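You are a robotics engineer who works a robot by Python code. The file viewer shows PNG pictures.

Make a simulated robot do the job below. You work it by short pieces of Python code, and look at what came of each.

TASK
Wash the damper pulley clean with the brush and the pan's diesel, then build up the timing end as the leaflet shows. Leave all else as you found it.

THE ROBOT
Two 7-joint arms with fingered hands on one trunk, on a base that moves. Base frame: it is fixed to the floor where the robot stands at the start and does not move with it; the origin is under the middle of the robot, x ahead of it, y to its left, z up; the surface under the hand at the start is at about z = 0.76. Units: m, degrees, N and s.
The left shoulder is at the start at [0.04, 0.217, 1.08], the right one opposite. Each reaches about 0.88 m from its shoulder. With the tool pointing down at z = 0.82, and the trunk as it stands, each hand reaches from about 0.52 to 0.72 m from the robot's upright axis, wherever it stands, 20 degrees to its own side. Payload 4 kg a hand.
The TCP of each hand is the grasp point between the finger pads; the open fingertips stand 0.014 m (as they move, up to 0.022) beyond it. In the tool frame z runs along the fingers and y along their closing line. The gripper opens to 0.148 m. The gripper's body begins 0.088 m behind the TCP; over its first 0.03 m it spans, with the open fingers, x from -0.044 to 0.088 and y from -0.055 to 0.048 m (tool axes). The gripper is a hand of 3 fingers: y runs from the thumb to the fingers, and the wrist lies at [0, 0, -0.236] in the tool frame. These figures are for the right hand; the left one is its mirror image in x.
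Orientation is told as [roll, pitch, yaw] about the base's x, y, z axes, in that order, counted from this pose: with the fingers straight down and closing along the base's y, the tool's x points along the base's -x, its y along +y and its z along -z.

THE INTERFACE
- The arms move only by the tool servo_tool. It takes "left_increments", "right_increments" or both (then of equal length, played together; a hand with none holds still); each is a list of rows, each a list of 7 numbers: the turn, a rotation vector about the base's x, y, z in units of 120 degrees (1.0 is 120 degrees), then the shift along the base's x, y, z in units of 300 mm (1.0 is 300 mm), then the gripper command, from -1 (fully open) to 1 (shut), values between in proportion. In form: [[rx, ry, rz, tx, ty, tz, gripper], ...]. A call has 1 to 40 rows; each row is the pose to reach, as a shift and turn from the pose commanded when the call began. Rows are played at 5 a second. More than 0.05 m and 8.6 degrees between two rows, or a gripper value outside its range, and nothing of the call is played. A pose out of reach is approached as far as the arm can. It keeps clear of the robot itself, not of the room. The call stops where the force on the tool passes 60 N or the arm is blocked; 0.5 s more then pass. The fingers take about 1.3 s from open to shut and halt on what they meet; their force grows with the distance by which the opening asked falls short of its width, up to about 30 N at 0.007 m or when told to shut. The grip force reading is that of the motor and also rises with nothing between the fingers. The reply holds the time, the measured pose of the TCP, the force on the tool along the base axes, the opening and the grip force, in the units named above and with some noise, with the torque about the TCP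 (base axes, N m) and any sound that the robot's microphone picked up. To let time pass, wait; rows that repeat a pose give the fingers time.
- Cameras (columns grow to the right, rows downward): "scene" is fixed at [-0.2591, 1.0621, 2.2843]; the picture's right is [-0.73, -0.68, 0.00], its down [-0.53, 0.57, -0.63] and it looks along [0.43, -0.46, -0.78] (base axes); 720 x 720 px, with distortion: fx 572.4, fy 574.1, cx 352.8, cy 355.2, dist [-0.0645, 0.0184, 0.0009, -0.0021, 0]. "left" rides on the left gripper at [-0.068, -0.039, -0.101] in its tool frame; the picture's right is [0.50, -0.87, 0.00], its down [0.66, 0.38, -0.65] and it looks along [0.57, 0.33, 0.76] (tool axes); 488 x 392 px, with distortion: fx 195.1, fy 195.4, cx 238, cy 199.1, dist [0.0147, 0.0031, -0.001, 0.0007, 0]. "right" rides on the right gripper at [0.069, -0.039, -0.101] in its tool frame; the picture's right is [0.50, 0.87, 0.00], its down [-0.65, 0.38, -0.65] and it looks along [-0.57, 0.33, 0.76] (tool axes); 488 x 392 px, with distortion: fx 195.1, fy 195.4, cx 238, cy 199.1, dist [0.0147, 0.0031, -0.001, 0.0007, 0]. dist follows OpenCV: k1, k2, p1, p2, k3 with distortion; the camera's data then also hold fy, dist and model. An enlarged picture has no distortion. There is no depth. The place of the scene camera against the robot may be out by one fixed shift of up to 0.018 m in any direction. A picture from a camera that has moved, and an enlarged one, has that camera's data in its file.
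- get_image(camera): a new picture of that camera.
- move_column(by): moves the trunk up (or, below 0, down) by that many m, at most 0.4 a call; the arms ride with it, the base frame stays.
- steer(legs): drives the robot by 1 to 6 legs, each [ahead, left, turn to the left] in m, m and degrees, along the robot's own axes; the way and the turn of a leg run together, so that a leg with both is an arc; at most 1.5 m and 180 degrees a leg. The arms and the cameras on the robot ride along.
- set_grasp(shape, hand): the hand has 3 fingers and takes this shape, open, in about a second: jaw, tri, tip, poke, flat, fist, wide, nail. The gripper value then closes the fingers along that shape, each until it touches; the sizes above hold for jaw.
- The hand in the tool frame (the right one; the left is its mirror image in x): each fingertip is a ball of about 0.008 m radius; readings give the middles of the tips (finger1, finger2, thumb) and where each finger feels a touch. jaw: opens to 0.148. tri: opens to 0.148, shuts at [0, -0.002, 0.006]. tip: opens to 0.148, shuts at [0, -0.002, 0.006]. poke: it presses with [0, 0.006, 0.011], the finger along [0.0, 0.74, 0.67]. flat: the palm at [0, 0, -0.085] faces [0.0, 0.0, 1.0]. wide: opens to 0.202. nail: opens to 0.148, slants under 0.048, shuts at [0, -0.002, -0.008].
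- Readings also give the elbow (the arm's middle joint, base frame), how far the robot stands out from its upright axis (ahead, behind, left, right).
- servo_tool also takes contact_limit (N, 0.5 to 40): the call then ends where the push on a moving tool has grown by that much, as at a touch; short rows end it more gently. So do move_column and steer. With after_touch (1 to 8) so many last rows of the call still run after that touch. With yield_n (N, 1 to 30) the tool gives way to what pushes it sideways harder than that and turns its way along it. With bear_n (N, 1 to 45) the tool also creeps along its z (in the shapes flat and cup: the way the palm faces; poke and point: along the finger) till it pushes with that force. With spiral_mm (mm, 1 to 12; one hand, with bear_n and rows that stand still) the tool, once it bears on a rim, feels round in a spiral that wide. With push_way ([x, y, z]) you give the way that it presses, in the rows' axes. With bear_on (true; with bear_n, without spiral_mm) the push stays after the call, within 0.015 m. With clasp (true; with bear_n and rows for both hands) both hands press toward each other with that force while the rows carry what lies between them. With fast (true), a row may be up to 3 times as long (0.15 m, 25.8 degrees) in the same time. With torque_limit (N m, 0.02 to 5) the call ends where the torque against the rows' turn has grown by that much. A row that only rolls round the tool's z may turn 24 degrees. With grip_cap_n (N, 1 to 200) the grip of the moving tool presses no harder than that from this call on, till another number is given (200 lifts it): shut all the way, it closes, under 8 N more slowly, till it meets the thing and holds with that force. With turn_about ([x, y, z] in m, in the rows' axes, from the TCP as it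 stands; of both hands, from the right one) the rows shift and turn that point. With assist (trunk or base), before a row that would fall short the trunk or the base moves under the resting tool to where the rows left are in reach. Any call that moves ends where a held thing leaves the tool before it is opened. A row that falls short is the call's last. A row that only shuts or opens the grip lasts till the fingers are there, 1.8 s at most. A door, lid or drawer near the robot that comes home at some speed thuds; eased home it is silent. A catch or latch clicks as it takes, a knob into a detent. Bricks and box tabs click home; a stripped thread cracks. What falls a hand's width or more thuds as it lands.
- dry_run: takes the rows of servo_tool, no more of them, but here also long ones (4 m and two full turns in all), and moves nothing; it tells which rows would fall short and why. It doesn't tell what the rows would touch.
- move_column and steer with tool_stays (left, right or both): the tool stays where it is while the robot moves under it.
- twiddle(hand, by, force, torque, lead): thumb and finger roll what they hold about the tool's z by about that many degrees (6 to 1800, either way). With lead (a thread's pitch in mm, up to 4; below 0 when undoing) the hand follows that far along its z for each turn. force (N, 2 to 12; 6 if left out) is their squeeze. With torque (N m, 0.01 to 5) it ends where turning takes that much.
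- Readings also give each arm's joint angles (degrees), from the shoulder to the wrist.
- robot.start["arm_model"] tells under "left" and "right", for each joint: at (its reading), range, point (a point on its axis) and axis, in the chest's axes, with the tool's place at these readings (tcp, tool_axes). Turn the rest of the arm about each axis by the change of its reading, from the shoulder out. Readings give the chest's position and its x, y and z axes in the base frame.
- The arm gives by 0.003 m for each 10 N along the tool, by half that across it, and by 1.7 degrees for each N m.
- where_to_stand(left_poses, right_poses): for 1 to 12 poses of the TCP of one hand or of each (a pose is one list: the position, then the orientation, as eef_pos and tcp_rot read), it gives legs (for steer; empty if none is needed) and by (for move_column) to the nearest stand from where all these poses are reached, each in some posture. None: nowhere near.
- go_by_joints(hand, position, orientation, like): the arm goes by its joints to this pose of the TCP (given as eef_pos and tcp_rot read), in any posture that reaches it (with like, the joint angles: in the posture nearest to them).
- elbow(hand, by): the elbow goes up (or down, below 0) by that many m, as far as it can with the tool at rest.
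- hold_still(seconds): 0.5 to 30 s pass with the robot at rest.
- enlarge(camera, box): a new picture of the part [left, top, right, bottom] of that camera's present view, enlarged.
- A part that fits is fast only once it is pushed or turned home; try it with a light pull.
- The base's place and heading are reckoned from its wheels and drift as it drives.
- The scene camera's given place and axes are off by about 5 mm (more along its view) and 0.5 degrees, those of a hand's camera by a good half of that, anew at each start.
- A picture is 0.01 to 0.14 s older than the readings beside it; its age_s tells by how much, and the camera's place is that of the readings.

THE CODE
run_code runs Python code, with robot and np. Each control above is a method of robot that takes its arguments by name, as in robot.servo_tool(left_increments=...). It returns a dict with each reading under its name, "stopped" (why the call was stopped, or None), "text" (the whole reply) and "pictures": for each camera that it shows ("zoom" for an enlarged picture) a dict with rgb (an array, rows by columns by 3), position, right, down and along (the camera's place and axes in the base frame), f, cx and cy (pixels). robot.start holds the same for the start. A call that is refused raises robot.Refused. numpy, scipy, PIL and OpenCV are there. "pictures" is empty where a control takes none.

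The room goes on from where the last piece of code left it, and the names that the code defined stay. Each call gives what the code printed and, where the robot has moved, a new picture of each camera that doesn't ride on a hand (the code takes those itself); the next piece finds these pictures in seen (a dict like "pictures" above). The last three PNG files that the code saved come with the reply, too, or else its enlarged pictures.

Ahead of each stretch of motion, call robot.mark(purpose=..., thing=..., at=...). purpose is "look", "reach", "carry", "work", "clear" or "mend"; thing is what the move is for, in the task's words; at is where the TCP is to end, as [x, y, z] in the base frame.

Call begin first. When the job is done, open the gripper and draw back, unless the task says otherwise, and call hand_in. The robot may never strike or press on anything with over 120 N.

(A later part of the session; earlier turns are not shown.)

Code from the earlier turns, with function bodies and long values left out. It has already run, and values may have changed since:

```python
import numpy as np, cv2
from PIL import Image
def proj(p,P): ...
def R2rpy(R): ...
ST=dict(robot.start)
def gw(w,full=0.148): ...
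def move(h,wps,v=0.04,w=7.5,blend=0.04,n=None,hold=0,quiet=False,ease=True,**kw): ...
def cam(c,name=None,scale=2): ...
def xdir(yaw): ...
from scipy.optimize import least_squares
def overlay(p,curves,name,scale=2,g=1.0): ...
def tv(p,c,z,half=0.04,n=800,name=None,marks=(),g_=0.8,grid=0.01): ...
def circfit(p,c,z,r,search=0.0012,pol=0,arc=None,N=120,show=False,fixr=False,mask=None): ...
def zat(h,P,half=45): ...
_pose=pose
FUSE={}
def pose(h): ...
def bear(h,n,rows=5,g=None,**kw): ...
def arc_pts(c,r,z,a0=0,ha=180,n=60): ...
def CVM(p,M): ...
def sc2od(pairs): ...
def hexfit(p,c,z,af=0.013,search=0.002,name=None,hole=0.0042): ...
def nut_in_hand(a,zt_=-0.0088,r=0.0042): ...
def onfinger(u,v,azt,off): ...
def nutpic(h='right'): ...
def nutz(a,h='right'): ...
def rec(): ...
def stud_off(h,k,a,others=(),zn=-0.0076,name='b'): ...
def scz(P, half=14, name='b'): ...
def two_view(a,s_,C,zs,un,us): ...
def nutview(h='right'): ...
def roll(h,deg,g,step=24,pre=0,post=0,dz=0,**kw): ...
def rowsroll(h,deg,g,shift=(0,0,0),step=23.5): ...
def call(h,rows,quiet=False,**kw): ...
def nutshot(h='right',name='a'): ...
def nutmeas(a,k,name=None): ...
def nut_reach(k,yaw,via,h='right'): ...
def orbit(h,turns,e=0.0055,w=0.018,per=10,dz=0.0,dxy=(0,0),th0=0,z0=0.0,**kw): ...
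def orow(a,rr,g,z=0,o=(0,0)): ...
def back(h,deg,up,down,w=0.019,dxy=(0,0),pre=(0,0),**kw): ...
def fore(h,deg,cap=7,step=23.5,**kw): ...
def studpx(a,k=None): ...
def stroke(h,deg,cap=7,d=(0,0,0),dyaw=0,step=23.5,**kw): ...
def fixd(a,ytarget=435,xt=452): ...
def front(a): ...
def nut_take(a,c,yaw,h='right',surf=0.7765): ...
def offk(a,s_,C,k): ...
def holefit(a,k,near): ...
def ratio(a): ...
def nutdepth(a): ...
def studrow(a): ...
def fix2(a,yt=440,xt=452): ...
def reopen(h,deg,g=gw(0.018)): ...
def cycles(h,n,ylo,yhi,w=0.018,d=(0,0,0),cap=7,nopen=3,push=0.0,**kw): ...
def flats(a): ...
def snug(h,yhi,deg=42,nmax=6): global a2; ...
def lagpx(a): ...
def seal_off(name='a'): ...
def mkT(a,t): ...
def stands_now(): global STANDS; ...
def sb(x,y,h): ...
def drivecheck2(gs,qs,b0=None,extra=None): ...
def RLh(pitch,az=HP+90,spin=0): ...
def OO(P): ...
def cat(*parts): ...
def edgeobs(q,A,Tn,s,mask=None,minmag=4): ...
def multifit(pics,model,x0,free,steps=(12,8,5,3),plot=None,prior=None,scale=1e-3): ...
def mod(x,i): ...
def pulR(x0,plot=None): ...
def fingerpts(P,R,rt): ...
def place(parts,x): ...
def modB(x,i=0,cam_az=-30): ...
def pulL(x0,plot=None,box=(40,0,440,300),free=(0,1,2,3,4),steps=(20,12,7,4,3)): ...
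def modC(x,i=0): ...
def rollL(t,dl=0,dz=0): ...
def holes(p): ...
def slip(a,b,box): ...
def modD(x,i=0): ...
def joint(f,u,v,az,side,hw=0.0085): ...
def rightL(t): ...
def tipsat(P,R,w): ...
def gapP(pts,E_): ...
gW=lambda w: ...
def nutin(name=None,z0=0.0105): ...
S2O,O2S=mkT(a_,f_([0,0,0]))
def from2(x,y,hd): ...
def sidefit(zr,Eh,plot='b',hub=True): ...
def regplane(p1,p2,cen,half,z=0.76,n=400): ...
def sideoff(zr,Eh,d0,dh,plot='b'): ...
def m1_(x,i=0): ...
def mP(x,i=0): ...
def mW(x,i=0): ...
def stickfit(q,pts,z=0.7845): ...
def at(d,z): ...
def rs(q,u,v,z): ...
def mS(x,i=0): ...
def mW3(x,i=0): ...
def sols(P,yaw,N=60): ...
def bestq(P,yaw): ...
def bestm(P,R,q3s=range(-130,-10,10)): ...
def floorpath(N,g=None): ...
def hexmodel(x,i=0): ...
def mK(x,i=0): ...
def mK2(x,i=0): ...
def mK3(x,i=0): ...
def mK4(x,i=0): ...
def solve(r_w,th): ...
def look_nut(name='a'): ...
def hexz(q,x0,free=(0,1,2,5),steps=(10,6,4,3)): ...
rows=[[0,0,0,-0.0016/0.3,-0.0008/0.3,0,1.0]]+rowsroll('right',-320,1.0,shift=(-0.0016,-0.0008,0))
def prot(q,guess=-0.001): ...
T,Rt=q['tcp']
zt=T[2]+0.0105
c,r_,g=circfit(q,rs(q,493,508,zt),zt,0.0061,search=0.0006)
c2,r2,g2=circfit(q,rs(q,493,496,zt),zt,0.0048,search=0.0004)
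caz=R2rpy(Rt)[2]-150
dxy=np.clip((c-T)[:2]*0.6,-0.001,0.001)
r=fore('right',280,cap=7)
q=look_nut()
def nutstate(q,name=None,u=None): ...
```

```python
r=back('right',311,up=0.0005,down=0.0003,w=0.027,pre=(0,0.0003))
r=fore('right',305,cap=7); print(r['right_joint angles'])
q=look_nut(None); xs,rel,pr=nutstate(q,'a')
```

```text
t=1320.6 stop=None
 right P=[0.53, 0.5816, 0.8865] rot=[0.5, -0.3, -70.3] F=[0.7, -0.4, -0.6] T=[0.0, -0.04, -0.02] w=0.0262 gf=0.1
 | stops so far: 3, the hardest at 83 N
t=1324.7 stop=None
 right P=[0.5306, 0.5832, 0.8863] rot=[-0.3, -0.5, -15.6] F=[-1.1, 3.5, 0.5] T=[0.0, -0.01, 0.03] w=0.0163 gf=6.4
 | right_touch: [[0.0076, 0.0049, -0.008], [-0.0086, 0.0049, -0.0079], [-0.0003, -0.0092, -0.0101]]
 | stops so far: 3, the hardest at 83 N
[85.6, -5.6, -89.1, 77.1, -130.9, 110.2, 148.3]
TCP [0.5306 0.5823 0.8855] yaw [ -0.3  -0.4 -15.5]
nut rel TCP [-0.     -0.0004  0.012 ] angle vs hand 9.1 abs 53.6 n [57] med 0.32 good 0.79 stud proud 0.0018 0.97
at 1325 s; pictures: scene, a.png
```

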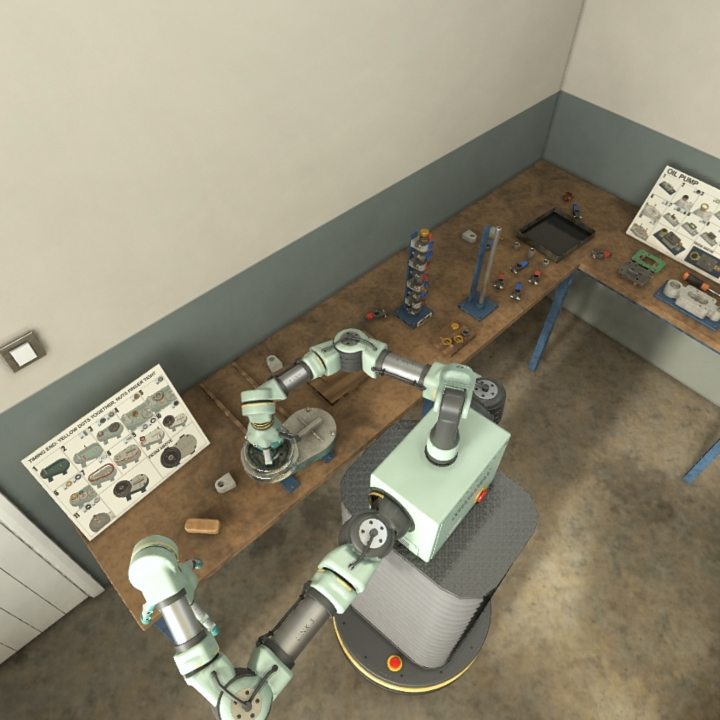

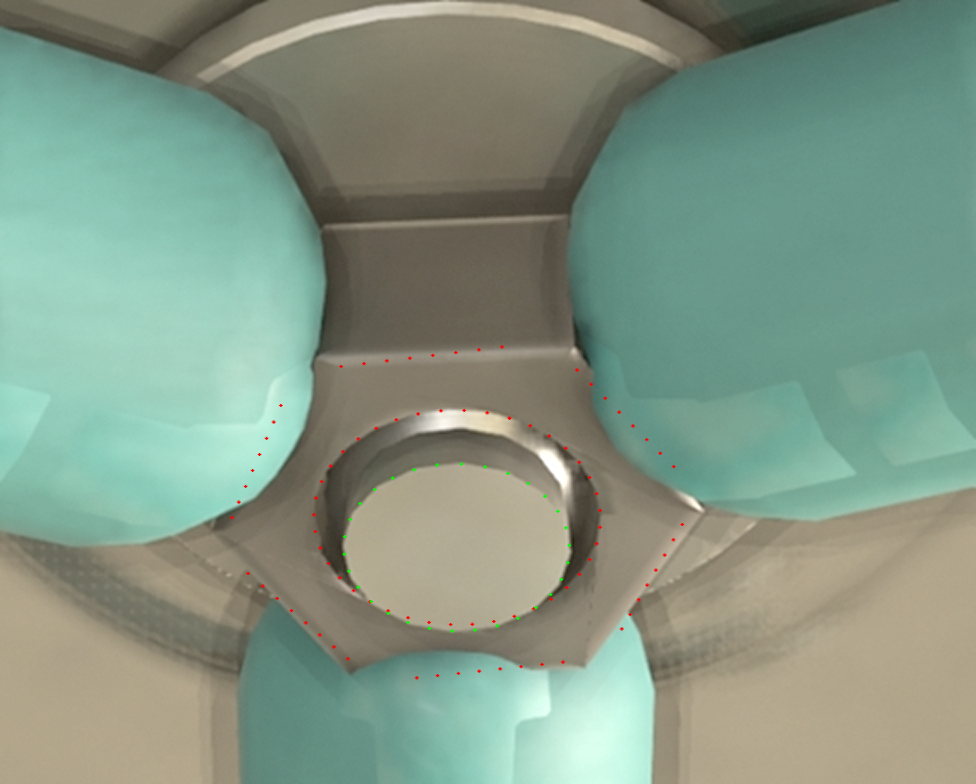

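```python
r=back('right',303,up=0.0005,down=0.0005,w=0.027,pre=(0,0.0003))
r=fore('right',305,cap=7); print(r['right_joint angles'])
q=look_nut(None); xs,rel,pr=nutstate(q,'a')
```

```text
t=1329.0 stop=None
 right P=[0.5309, 0.5825, 0.8863] rot=[0.4, -0.8, -72.2] F=[-0.7, 0.0, 0.2] T=[0.0, 0.0, 0.02] w=0.0260 gf=0.1
 | stops so far: 3, the hardest at 83 N
t=1333.1 stop=None
 right P=[0.5315, 0.5832, 0.8865] rot=[-0.6, -0.7, -17.2] F=[0.6, 3.3, -0.7] T=[-0.01, -0.03, 0.03] w=0.0152 gf=7.0
 | right_touch: [[0.0093, 0.0052, -0.0083], [-0.0076, 0.0045, -0.0074], [0.0002, -0.0086, -0.0082]]
 | stops so far: 3, the hardest at 83 N
[87.0, -6.0, -91.7, 76.5, -127.6, 107.3, 151.4]
TCP [0.5305 0.5826 0.8859] yaw [ -0.7  -0.6 -17.2]
nut rel TCP [0.0048 0.0001 0.0042] angle vs hand -23.2 abs 19.6 n [35] med 0.42 good 0.89 stud proud 0.0035 0.94
at 1333 s; pictures: scene, a.png
```

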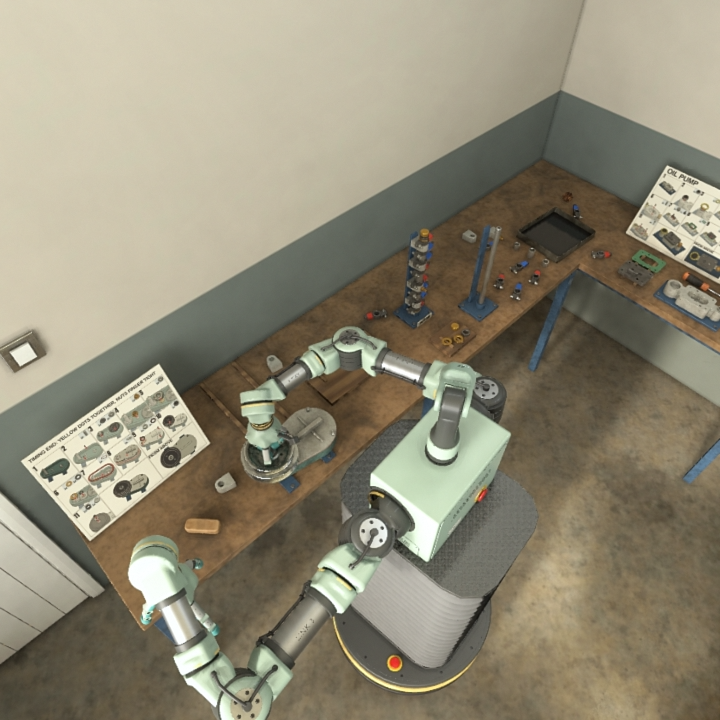

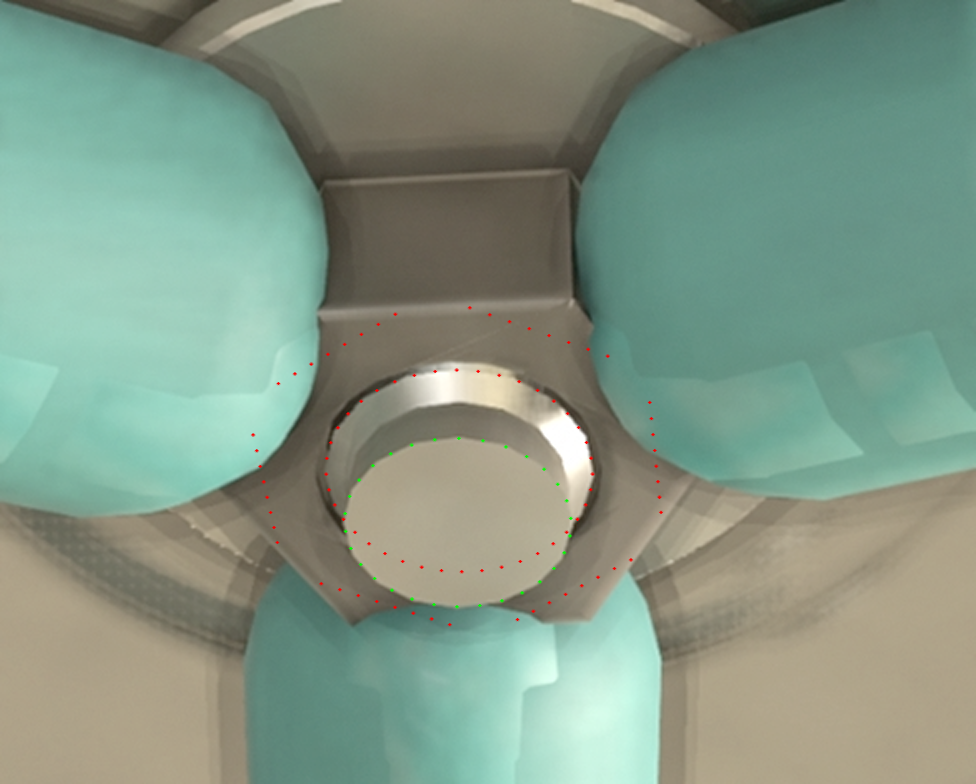

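```python
def holes(name=None):
    p=cam('right'); T=pose('right')[0]; v=tv(p,T[:2],0.8815,half=0.06,n=480,grid=None)
    if name: Image.fromarray(v).save(name+'.png')
    return v
v0=holes()
r=back('right',304,up=0.0005,down=0.0008,w=0.027,pre=(0,0.0003))
v1=holes()
r=fore('right',305,cap=7,step=14,torque_limit=0.12); print(r['right_joint angles'])
q=look_nut('a'); v2=holes()
Image.fromarray(np.hstack([v0,v1,v2])).save('b.png')
```

```text
t=1337.4 stop=None
 right P=[0.5309, 0.5833, 0.8864] rot=[0.4, -0.8, -73.0] F=[0.5, -0.3, 1.3] T=[-0.02, -0.01, -0.04] w=0.0265 gf=0.1
 | stops so far: 3, the hardest at 83 N
t=1343.2 stop=None
 right P=[0.5293, 0.5834, 0.8881] rot=[-0.3, -1.0, -18.3] F=[-1.6, 1.1, -0.6] T=[-0.02, -0.04, 0.12] w=0.0160 gf=7.5
 | right_touch: [[0.0095, 0.0058, -0.0052], [-0.0097, 0.0062, -0.0051], [-0.0005, -0.0109, -0.0062]]
 | stops so far: 3, the hardest at 83 N
[86.7, -5.9, -91.8, 77.0, -127.8, 106.8, 153.2]
TCP [0.5294 0.5825 0.888 ] yaw [ -0.2  -0.9 -18.2]
at 1343 s; pictures: scene, a.png, b.png
```

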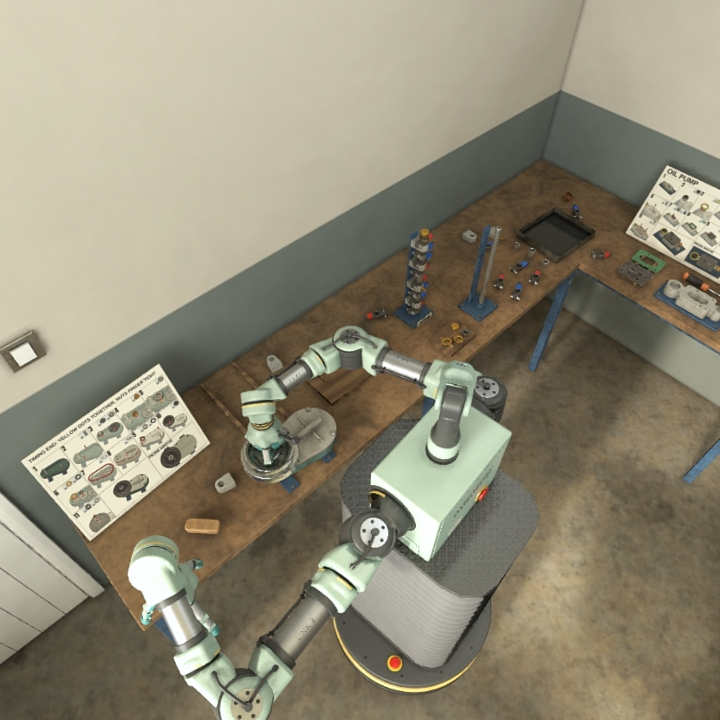

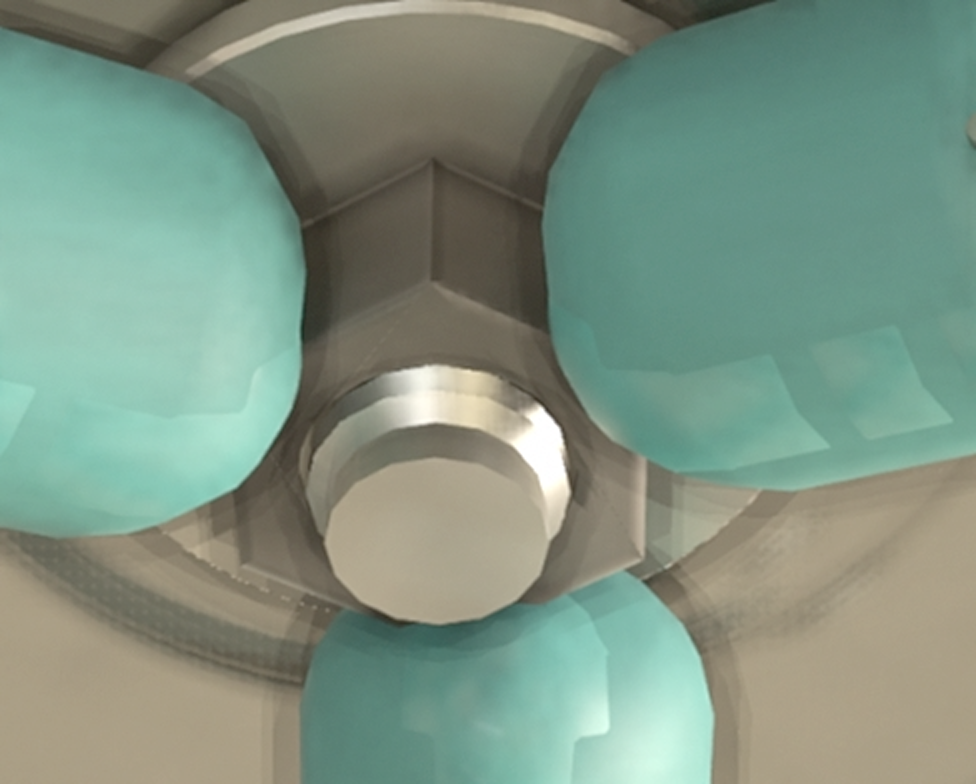

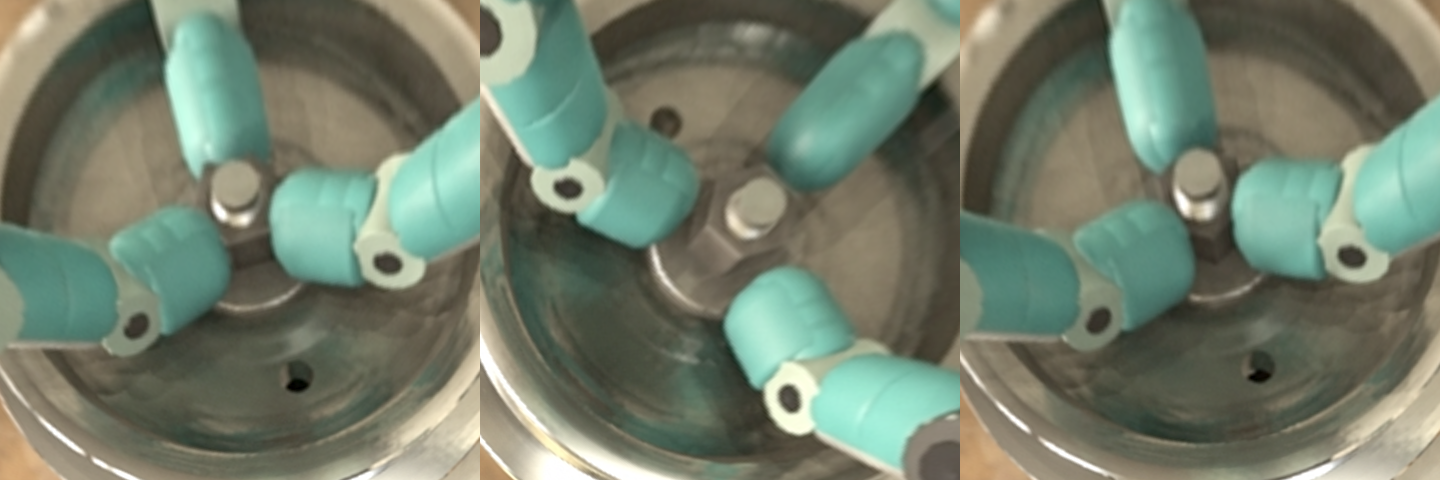

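```python
def cornerang(q,ua,ub,dz=0.0075):
    z=q['tcp'][0][2]+dz; a_=rs(q,*ua,z); b_=rs(q,*ub,z); return np.degrees(np.arctan2(*(a_-b_)[[1,0]])),np.linalg.norm(a_-b_),(a_+b_)/2-q['tcp'][0]
an0=cornerang(q,(243,564),(643,556)); print(an0, an0[0]%60)
# corners at +-120 deg from the near corner: their chord is square to the near corner's direction
near=(an0[0]+90); print('corner az',near%60)
yaw=R2rpy(pose('right')[1])[2]; flat=(near+30)%60
dy=((flat-30)-yaw)%60; dy+=60*(dy<45); print('back by',dy)
r=back('right',float(dy),up=0.0,down=0.002,w=0.027,pre=(0.0008,0))
r=bear('right',3,rows=3); print(r.get('right_touch'))
q=look_nut('a')
```

```text
(np.float64(-76.07055495223467), np.float64(0.018064360004884605), array([5.54735784e-03, 8.10459437e-05, 7.50000000e-03])) 43.92944504776533
corner az 13.929445047765327
back by 92.22944504776532
t=1345.8 stop=None
 right P=[0.5315, 0.5832, 0.8865] rot=[-1.1, 0.7, 74.1] F=[0.9, -0.8, -0.3] T=[-0.01, 0.03, -0.01] w=0.0265 gf=0.0
 | stops so far: 3, the hardest at 83 N
t=1346.7 stop=None
 right P=[0.5314, 0.5824, 0.8853] rot=[-1.1, 0.6, 74.0] F=[-0.6, -0.4, 3.7] T=[0.03, 0.09, -0.02] w=0.0268 gf=0.1
 | right_mean force: [0.05, 0.2, 2.05]
 | right_touch: [[0.0126, 0.0108, -0.0012], [-0.0117, 0.0122, -0.0013], [-0.0042, -0.0155, -0.0002]]
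 | stops so far: 3, the hardest at 83 N
[[0.0126, 0.0108, -0.0012], [-0.0117, 0.0122, -0.0013], [-0.0042, -0.0155, -0.0002]]
TCP [0.5313 0.583  0.8863] yaw [-1.   0.7 74. ]
at 1347 s; pictures: scene, a.png
```

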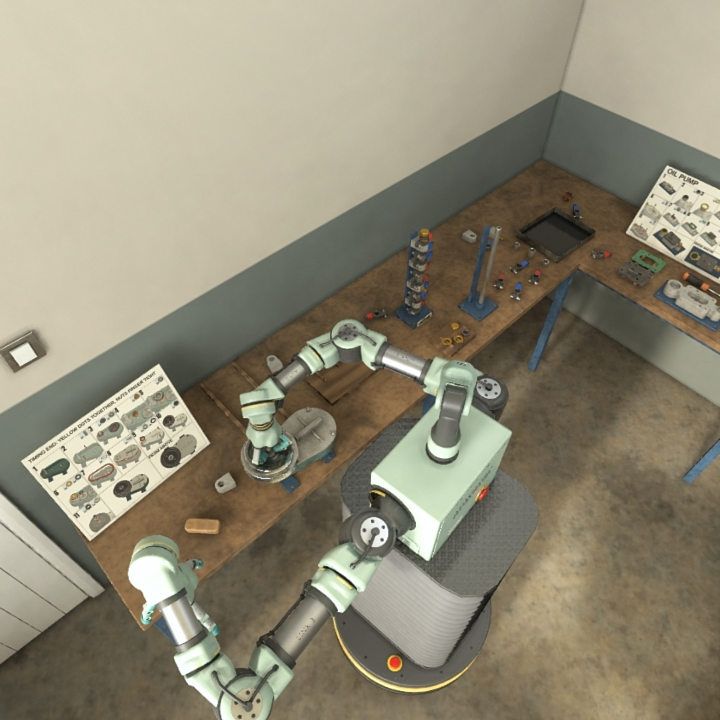

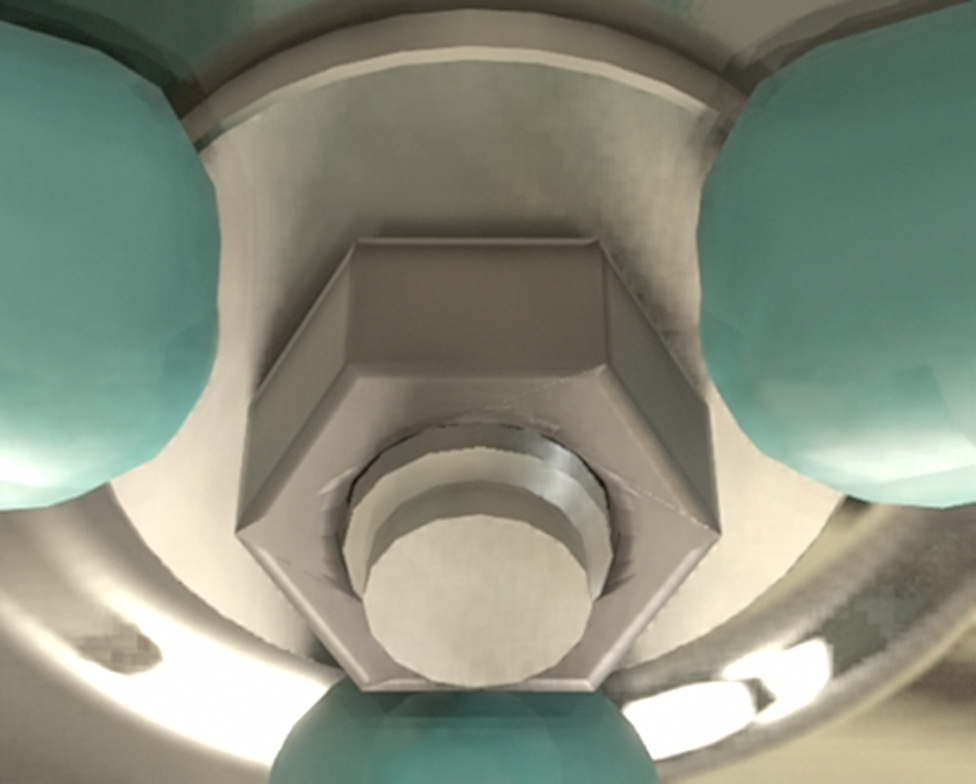

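```python
qa=q; aa=cornerang(q,(236,531),(720,533),dz=0.0096); print('before',aa[0]%60)
r=bear('right',4,rows=2,g=1.0,grip_cap_n=12)
r=call('right',rowsroll('right',-40,1.0,step=5),bear_n=4,torque_limit=0.3)
q=look_nut('a')
```

```text
before 14.187903218779498
t=1347.8 stop=None
 right P=[0.5313, 0.5833, 0.8834] rot=[-1.0, 0.7, 74.1] F=[-1.8, 0.5, 1.6] T=[0.04, -0.03, 0.01] w=0.0175 gf=12.2
 | right_mean force: [-0.52, 0.26, 3.53]
 | right_touch: [[0.0089, 0.0049, -0.0082], [-0.0085, 0.0042, -0.0078], [-0.0002, -0.0104, -0.0086]]
 | stops so far: 3, the hardest at 83 N
t=1351.2 stop=None
 right P=[0.5316, 0.5834, 0.8839] rot=[-1.4, -0.2, 34.6] F=[-1.9, -2.1, 6.7] T=[0.01, 0.04, 0.29] w=0.0165 gf=11.5
 | right_touch: [[0.0094, 0.0074, -0.0025], [-0.0101, 0.0041, -0.0042], [0.0026, -0.0094, -0.006]]
 | stops so far: 3, the hardest at 83 N
TCP [0.531  0.5823 0.8844] yaw [-1.5 -0.1 34.6]
at 1351 s; pictures: scene, a.png
```

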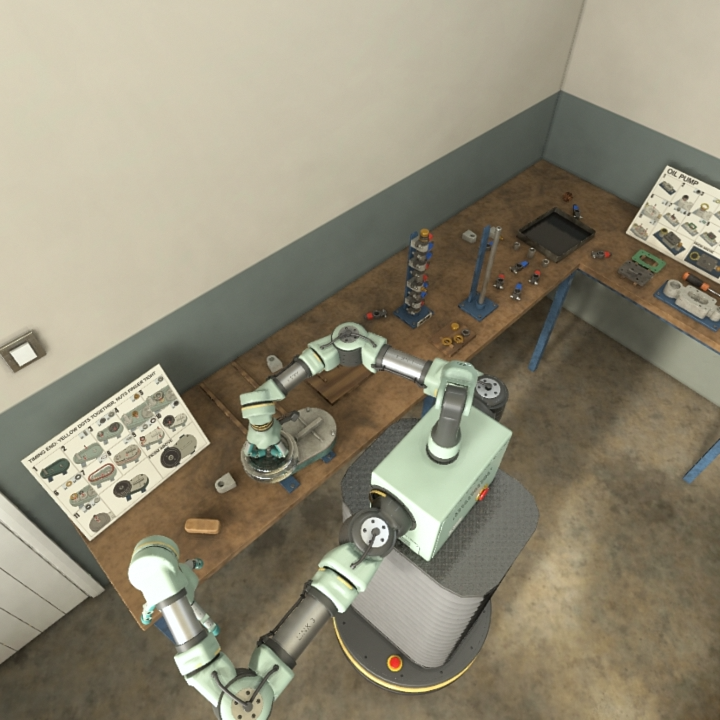

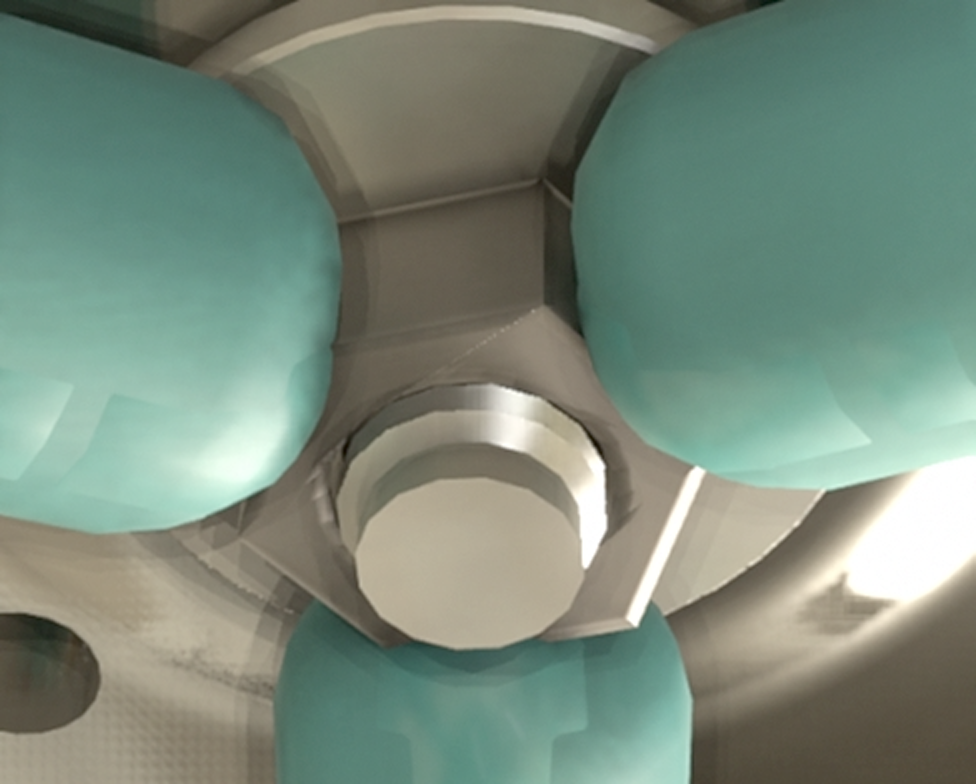

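```python
v3=holes(); Image.fromarray(np.hstack([v0,v1,v3])).save('b.png')
print(cornerang(q,(240,537),(705,470),dz=0.011)[0]%60, cornerang(q,(338,222),(543,181),dz=0.0015)[0]%60)
```

```text
46.395514273457 48.945054822258776
at 1351 s; pictures: b.png
```

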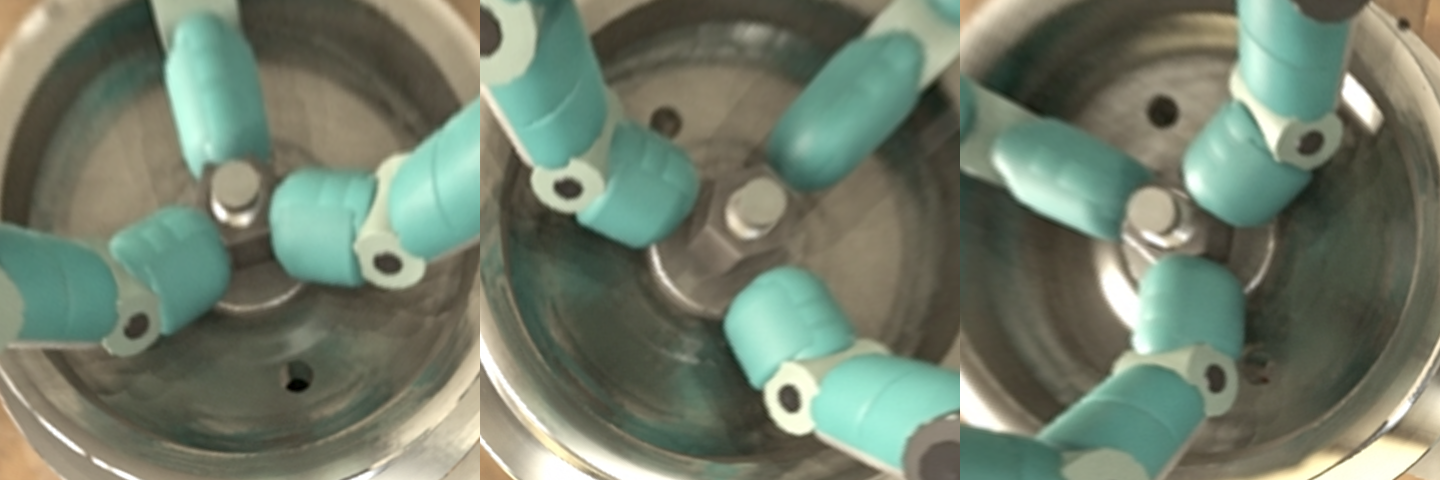

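```python
r=call('right',rowsroll('right',-20,1.0,step=4),bear_n=4,torque_limit=0.2,grip_cap_n=17)
q=look_nut('a')
```

```text
t=1352.9 stop=None
 right P=[0.534, 0.5857, 0.8823] rot=[-1.6, -0.6, 14.4] F=[4.3, 6.9, 1.8] T=[-0.09, 0.07, 0.04] w=0.0103 gf=16.8
 | right_touch: [-, [-0.0012, 0.0013, -0.0039], [0.0034, -0.0074, -0.0029]]
 | stops so far: 3, the hardest at 83 N
TCP [0.5332 0.5853 0.8811] yaw [-1.7 -0.5 14.3]
at 1353 s; pictures: scene, a.png
```

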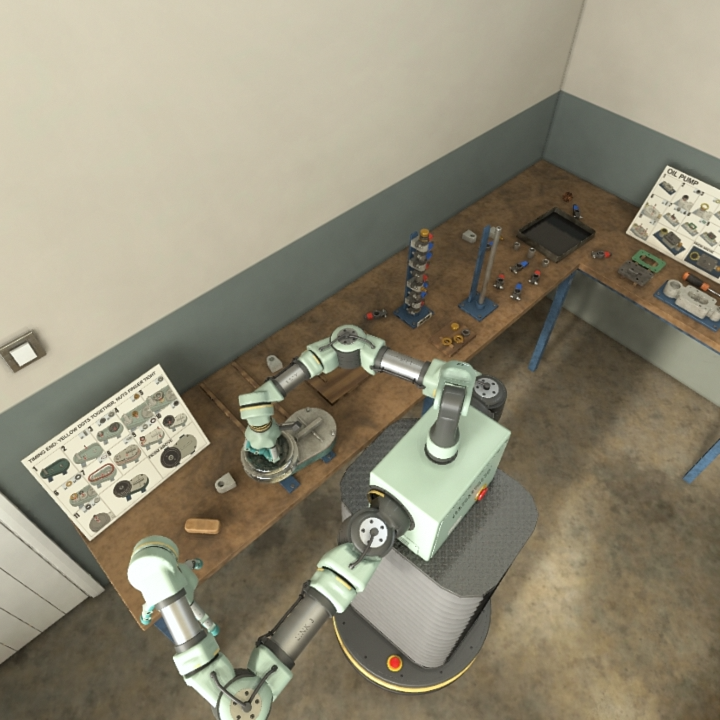

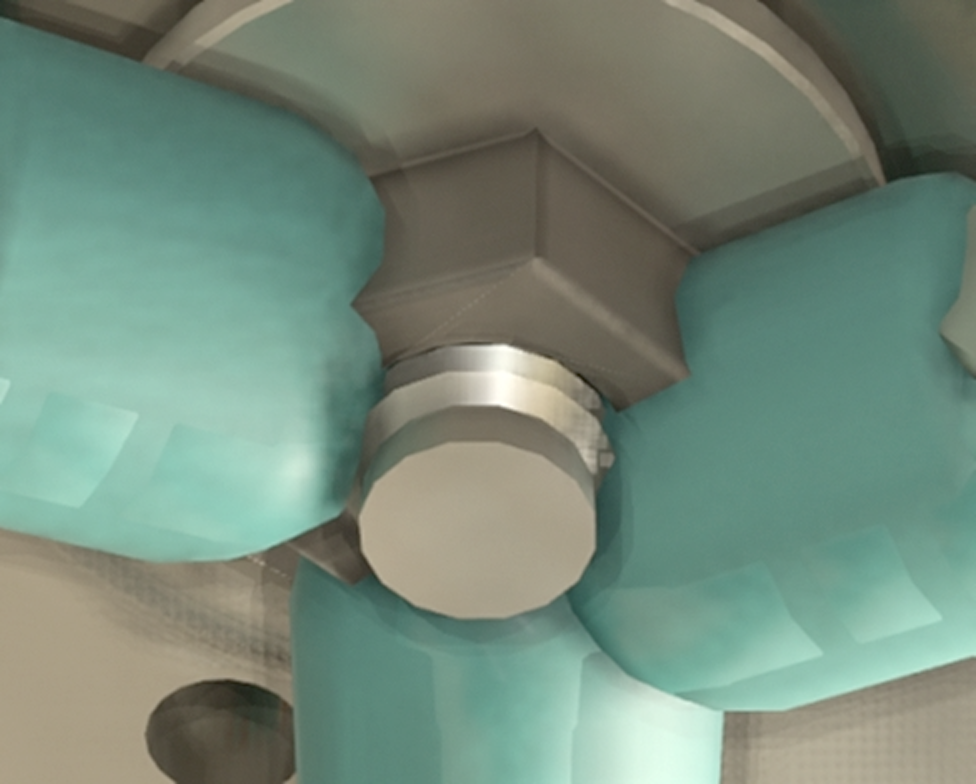

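```python
P,R=_pose('right'); FUSE.pop('right',None)
robot.mark(purpose='clear',thing='big nut',at=[float(P[0]),float(P[1]),0.93])
r=call('right',[[0,0,0,0,0,0,gw(0.036)],[0,0,0,-0.001/0.3,-0.001/0.3,0.002/0.3,gw(0.036)]])
q=look_nut('a')
```

```text
t=1356.0 stop=None
 right P=[0.5294, 0.5843, 0.8847] rot=[-1.4, -0.5, 14.0] F=[0.1, 0.4, 0.5] T=[-0.01, 0.0, 0.01] w=0.0348 gf=0.1
 | stops so far: 3, the hardest at 83 N
TCP [0.5298 0.5815 0.8845] yaw [-1.5 -0.4 14. ]
at 1356 s; pictures: scene, a.png
```

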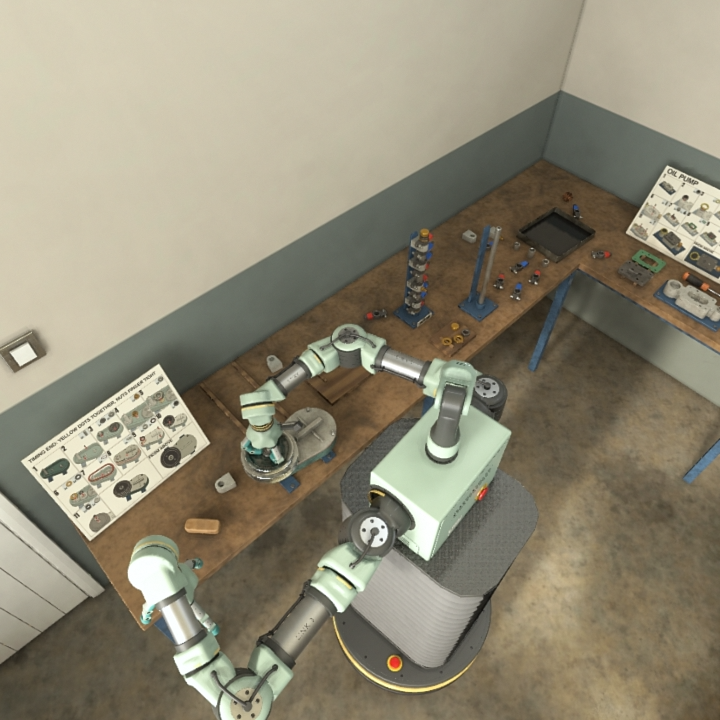

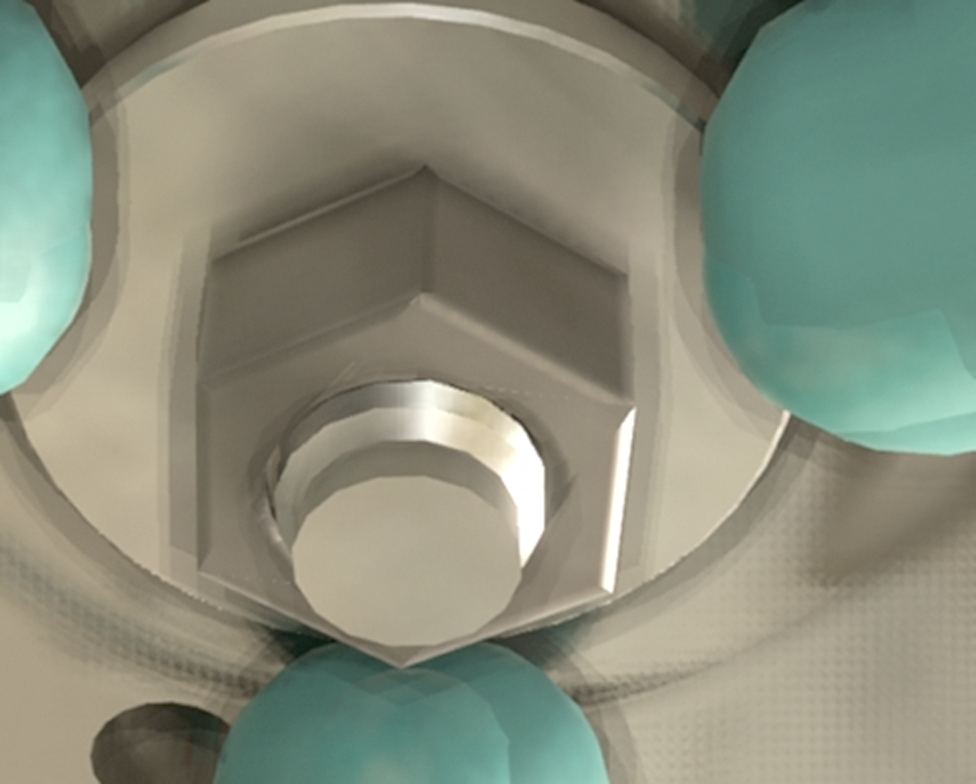

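```python
print('corner az',cornerang(q,(421,293),(401,667),dz=0.0105)[0]%60,(cornerang(q,(200,385),(636,407),dz=0.0105)[0]+90)%60)
T,Rt=q['tcp']; caz=R2rpy(Rt)[2]-150
for dz in (0.0095,0.0105,0.0115):
    zt=T[2]+dz; a_=rs(q,421,293,zt); b_=rs(q,401,667,zt); c=(a_+b_)/2
    f=lambda r_,v,h0:least_squares(lambda h:[proj(q,np.r_[c[:2]+xdir(caz)[:2]*r_,zt+h[0]]).ravel()[1]*2-v],[h0],x_scale=1e-3).x[0]
    print(dz,'across corners',np.linalg.norm(a_-b_).round(4),'stud top',f(0.00487,476,0.004).round(4),'nut bottom',f(np.linalg.norm(a_-b_)/2,165,-0.01).round(4),'washer top',f(0.018,16,-0.01).round(4))
v4=holes(); Image.fromarray(np.hstack([v1,v3,v4])).save('b.png')
```

```text
corner az 41.25212427668285 41.476142487227186
0.0095 across corners 0.0215 stud top 0.0047 nut bottom -0.0093 washer top -0.0097
0.0105 across corners 0.0213 stud top 0.0047 nut bottom -0.0092 washer top -0.0093
0.0115 across corners 0.021 stud top 0.0047 nut bottom -0.0091 washer top -0.0088
at 1356 s; pictures: b.png
```

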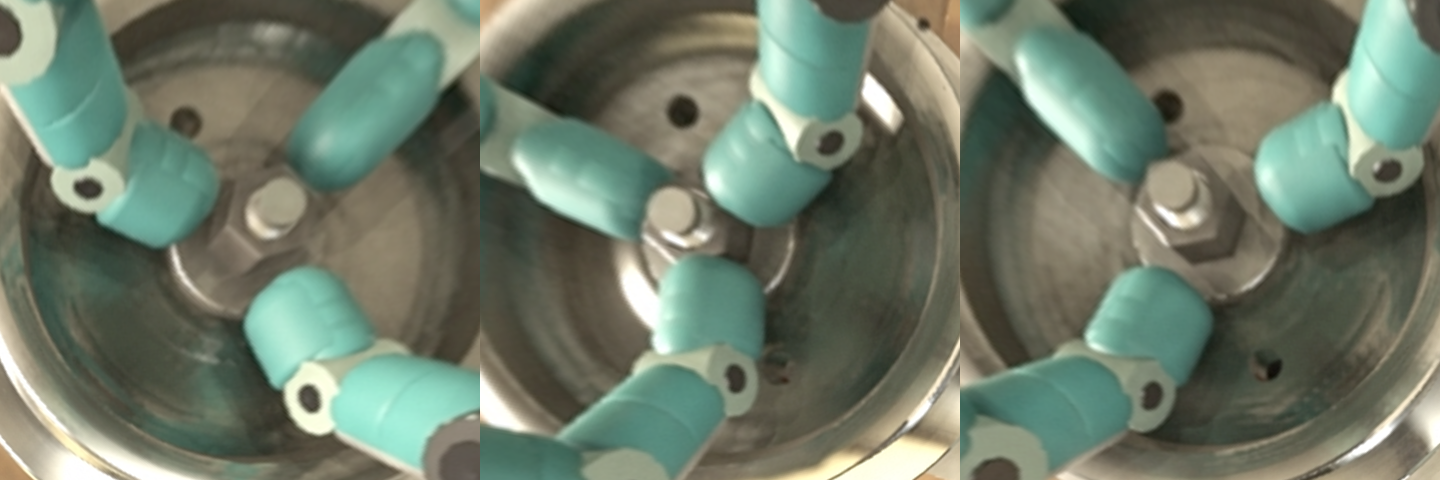

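```python
P,R=pose('right'); b=ST['robot x, y, heading']
E=np.array([0.50,0.50,1.0])
robot.mark(purpose='clear',thing='timing end',at=[float(v) for v in E])
wps=[(np.r_[P[:2],0.915],[0,0,14],gw(0.04)),(np.r_[P[0]-0.005,P[1]-0.02,0.96],[0,0,24],gw(0.1)),(E,[0,0,45],-1)]
r=move('right',wps,v=0.025,blend=0.02,grip_cap_n=200)
p=cam('right','a')
q=zat('scene',O2S([0.51,0.52,0.85]),half=70); Image.fromarray(np.asarray(q['rgb'])).save('b.png')
q=robot.enlarge(camera='scene',box=[10,355,220,545])['pictures']['zoom']; Image.fromarray(cv2.resize(np.asarray(q['rgb']),None,fx=1.6,fy=1.6,interpolation=cv2.INTER_CUBIC)).save('c.png')
```

```text
t=1358.5 stop=None
 right P=[0.5011, 0.4989, 0.9997] rot=[0.2, 0.0, 45.1] F=[-0.9, -0.1, -0.1] T=[-0.02, -0.02, -0.01] w=0.1440 gf=0.1
 | stops so far: 3, the hardest at 83 N
at 1358 s; pictures: scene, a.png, b.png, c.png
```

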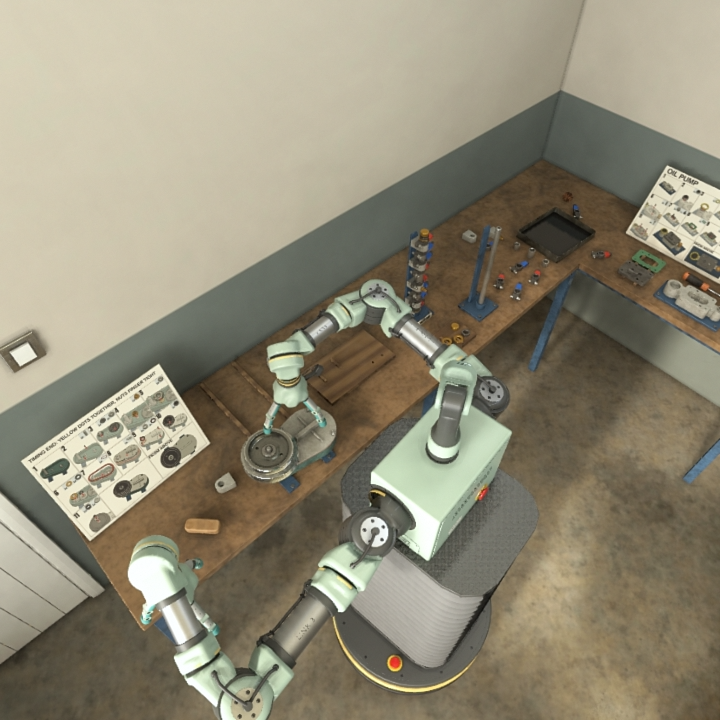

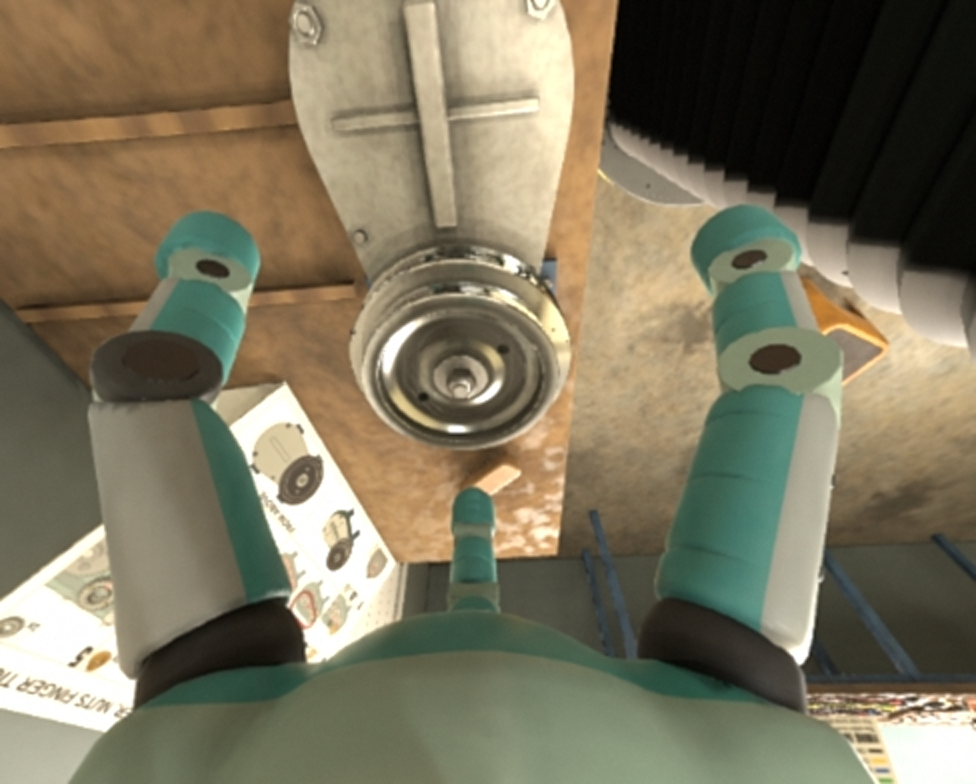

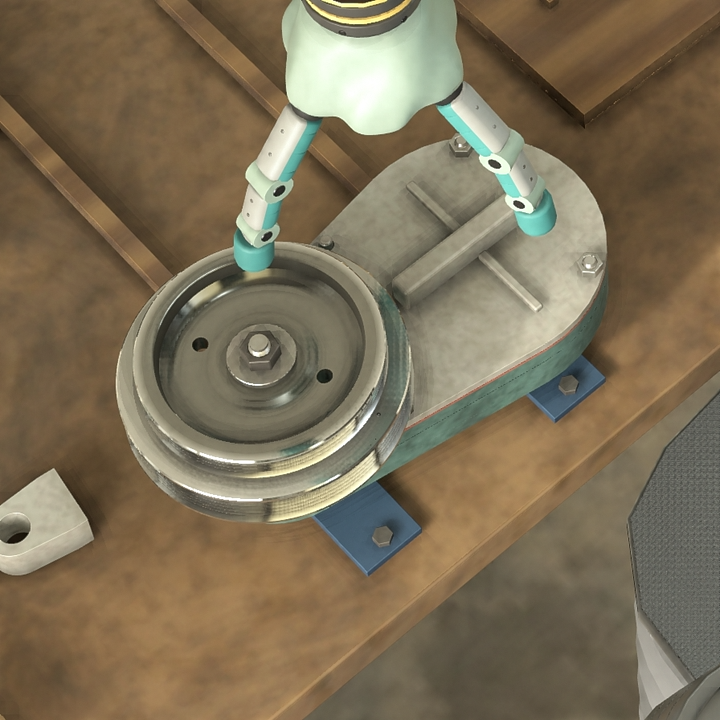

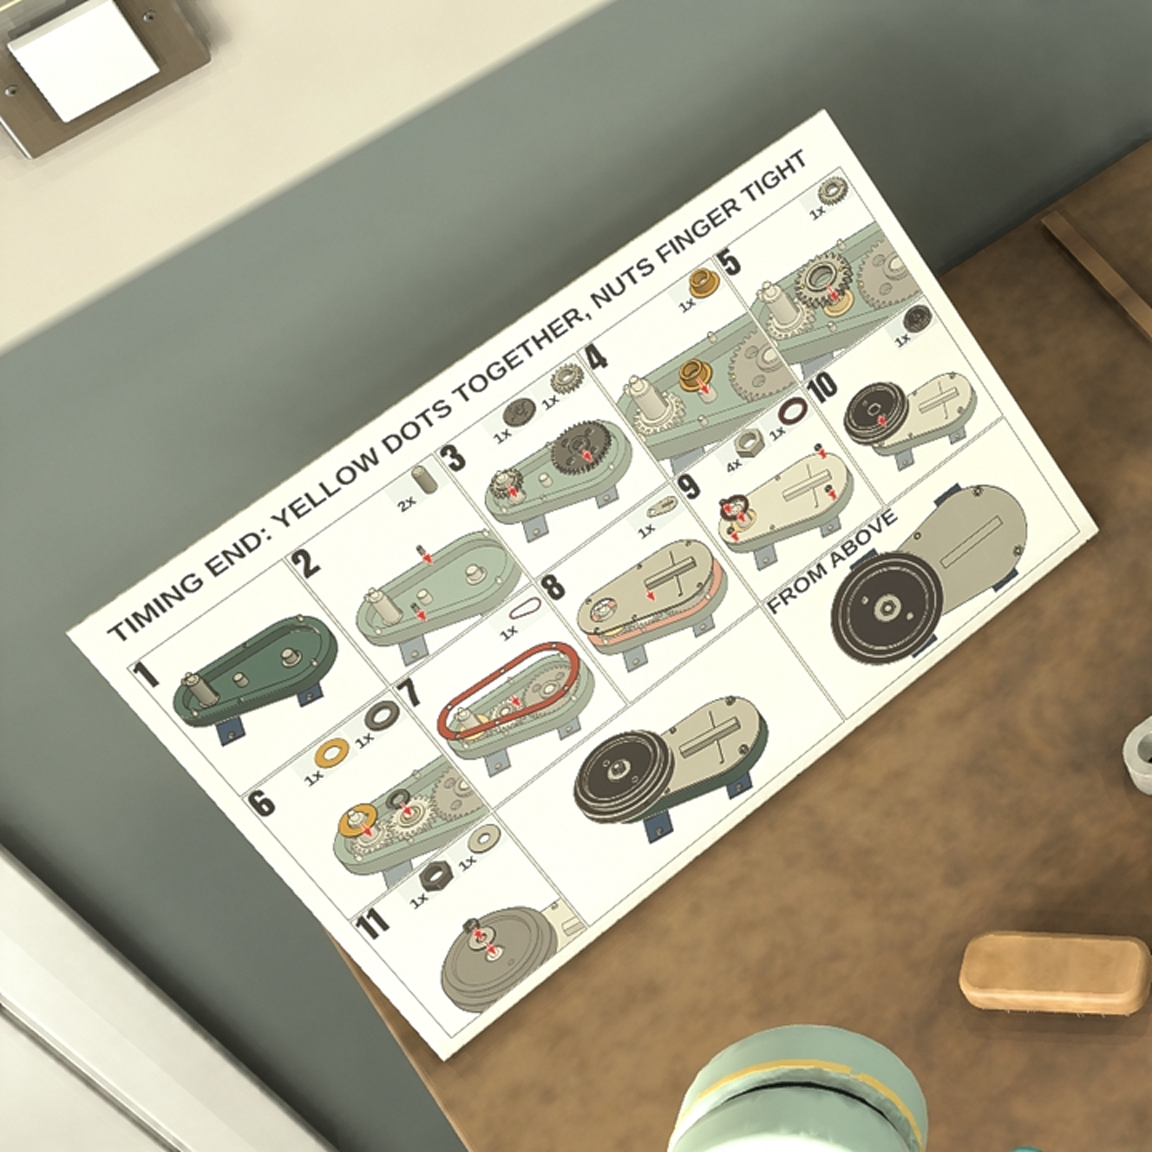

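```python
s0=np.asarray(robot.start['pictures']['scene']['rgb']); s1=np.asarray(cam('scene')['rgb'])
a_=cv2.resize(s0[140:600,150:720],None,fx=1.7,fy=1.7,interpolation=cv2.INTER_CUBIC); b_=cv2.resize(s1[140:600,150:720],None,fx=1.7,fy=1.7,interpolation=cv2.INTER_CUBIC)
Image.fromarray(np.vstack([a_,b_])).save('a.png')
z1=np.asarray(robot.enlarge(camera='right',box=[135,0,175,32])['pictures']['zoom']['rgb']); z2=np.asarray(robot.enlarge(camera='right',box=[250,0,290,32])['pictures']['zoom']['rgb'])
z3=np.asarray(robot.enlarge(camera='right',box=[160,112,300,228])['pictures']['zoom']['rgb'])
Image.fromarray(np.hstack([z1,z2])).save('b.png'); Image.fromarray(cv2.resize(z3,None,fx=2,fy=2,interpolation=cv2.INTER_CUBIC)).save('c.png')
```

```text
at 1358 s; pictures: a.png, b.png, c.png
```

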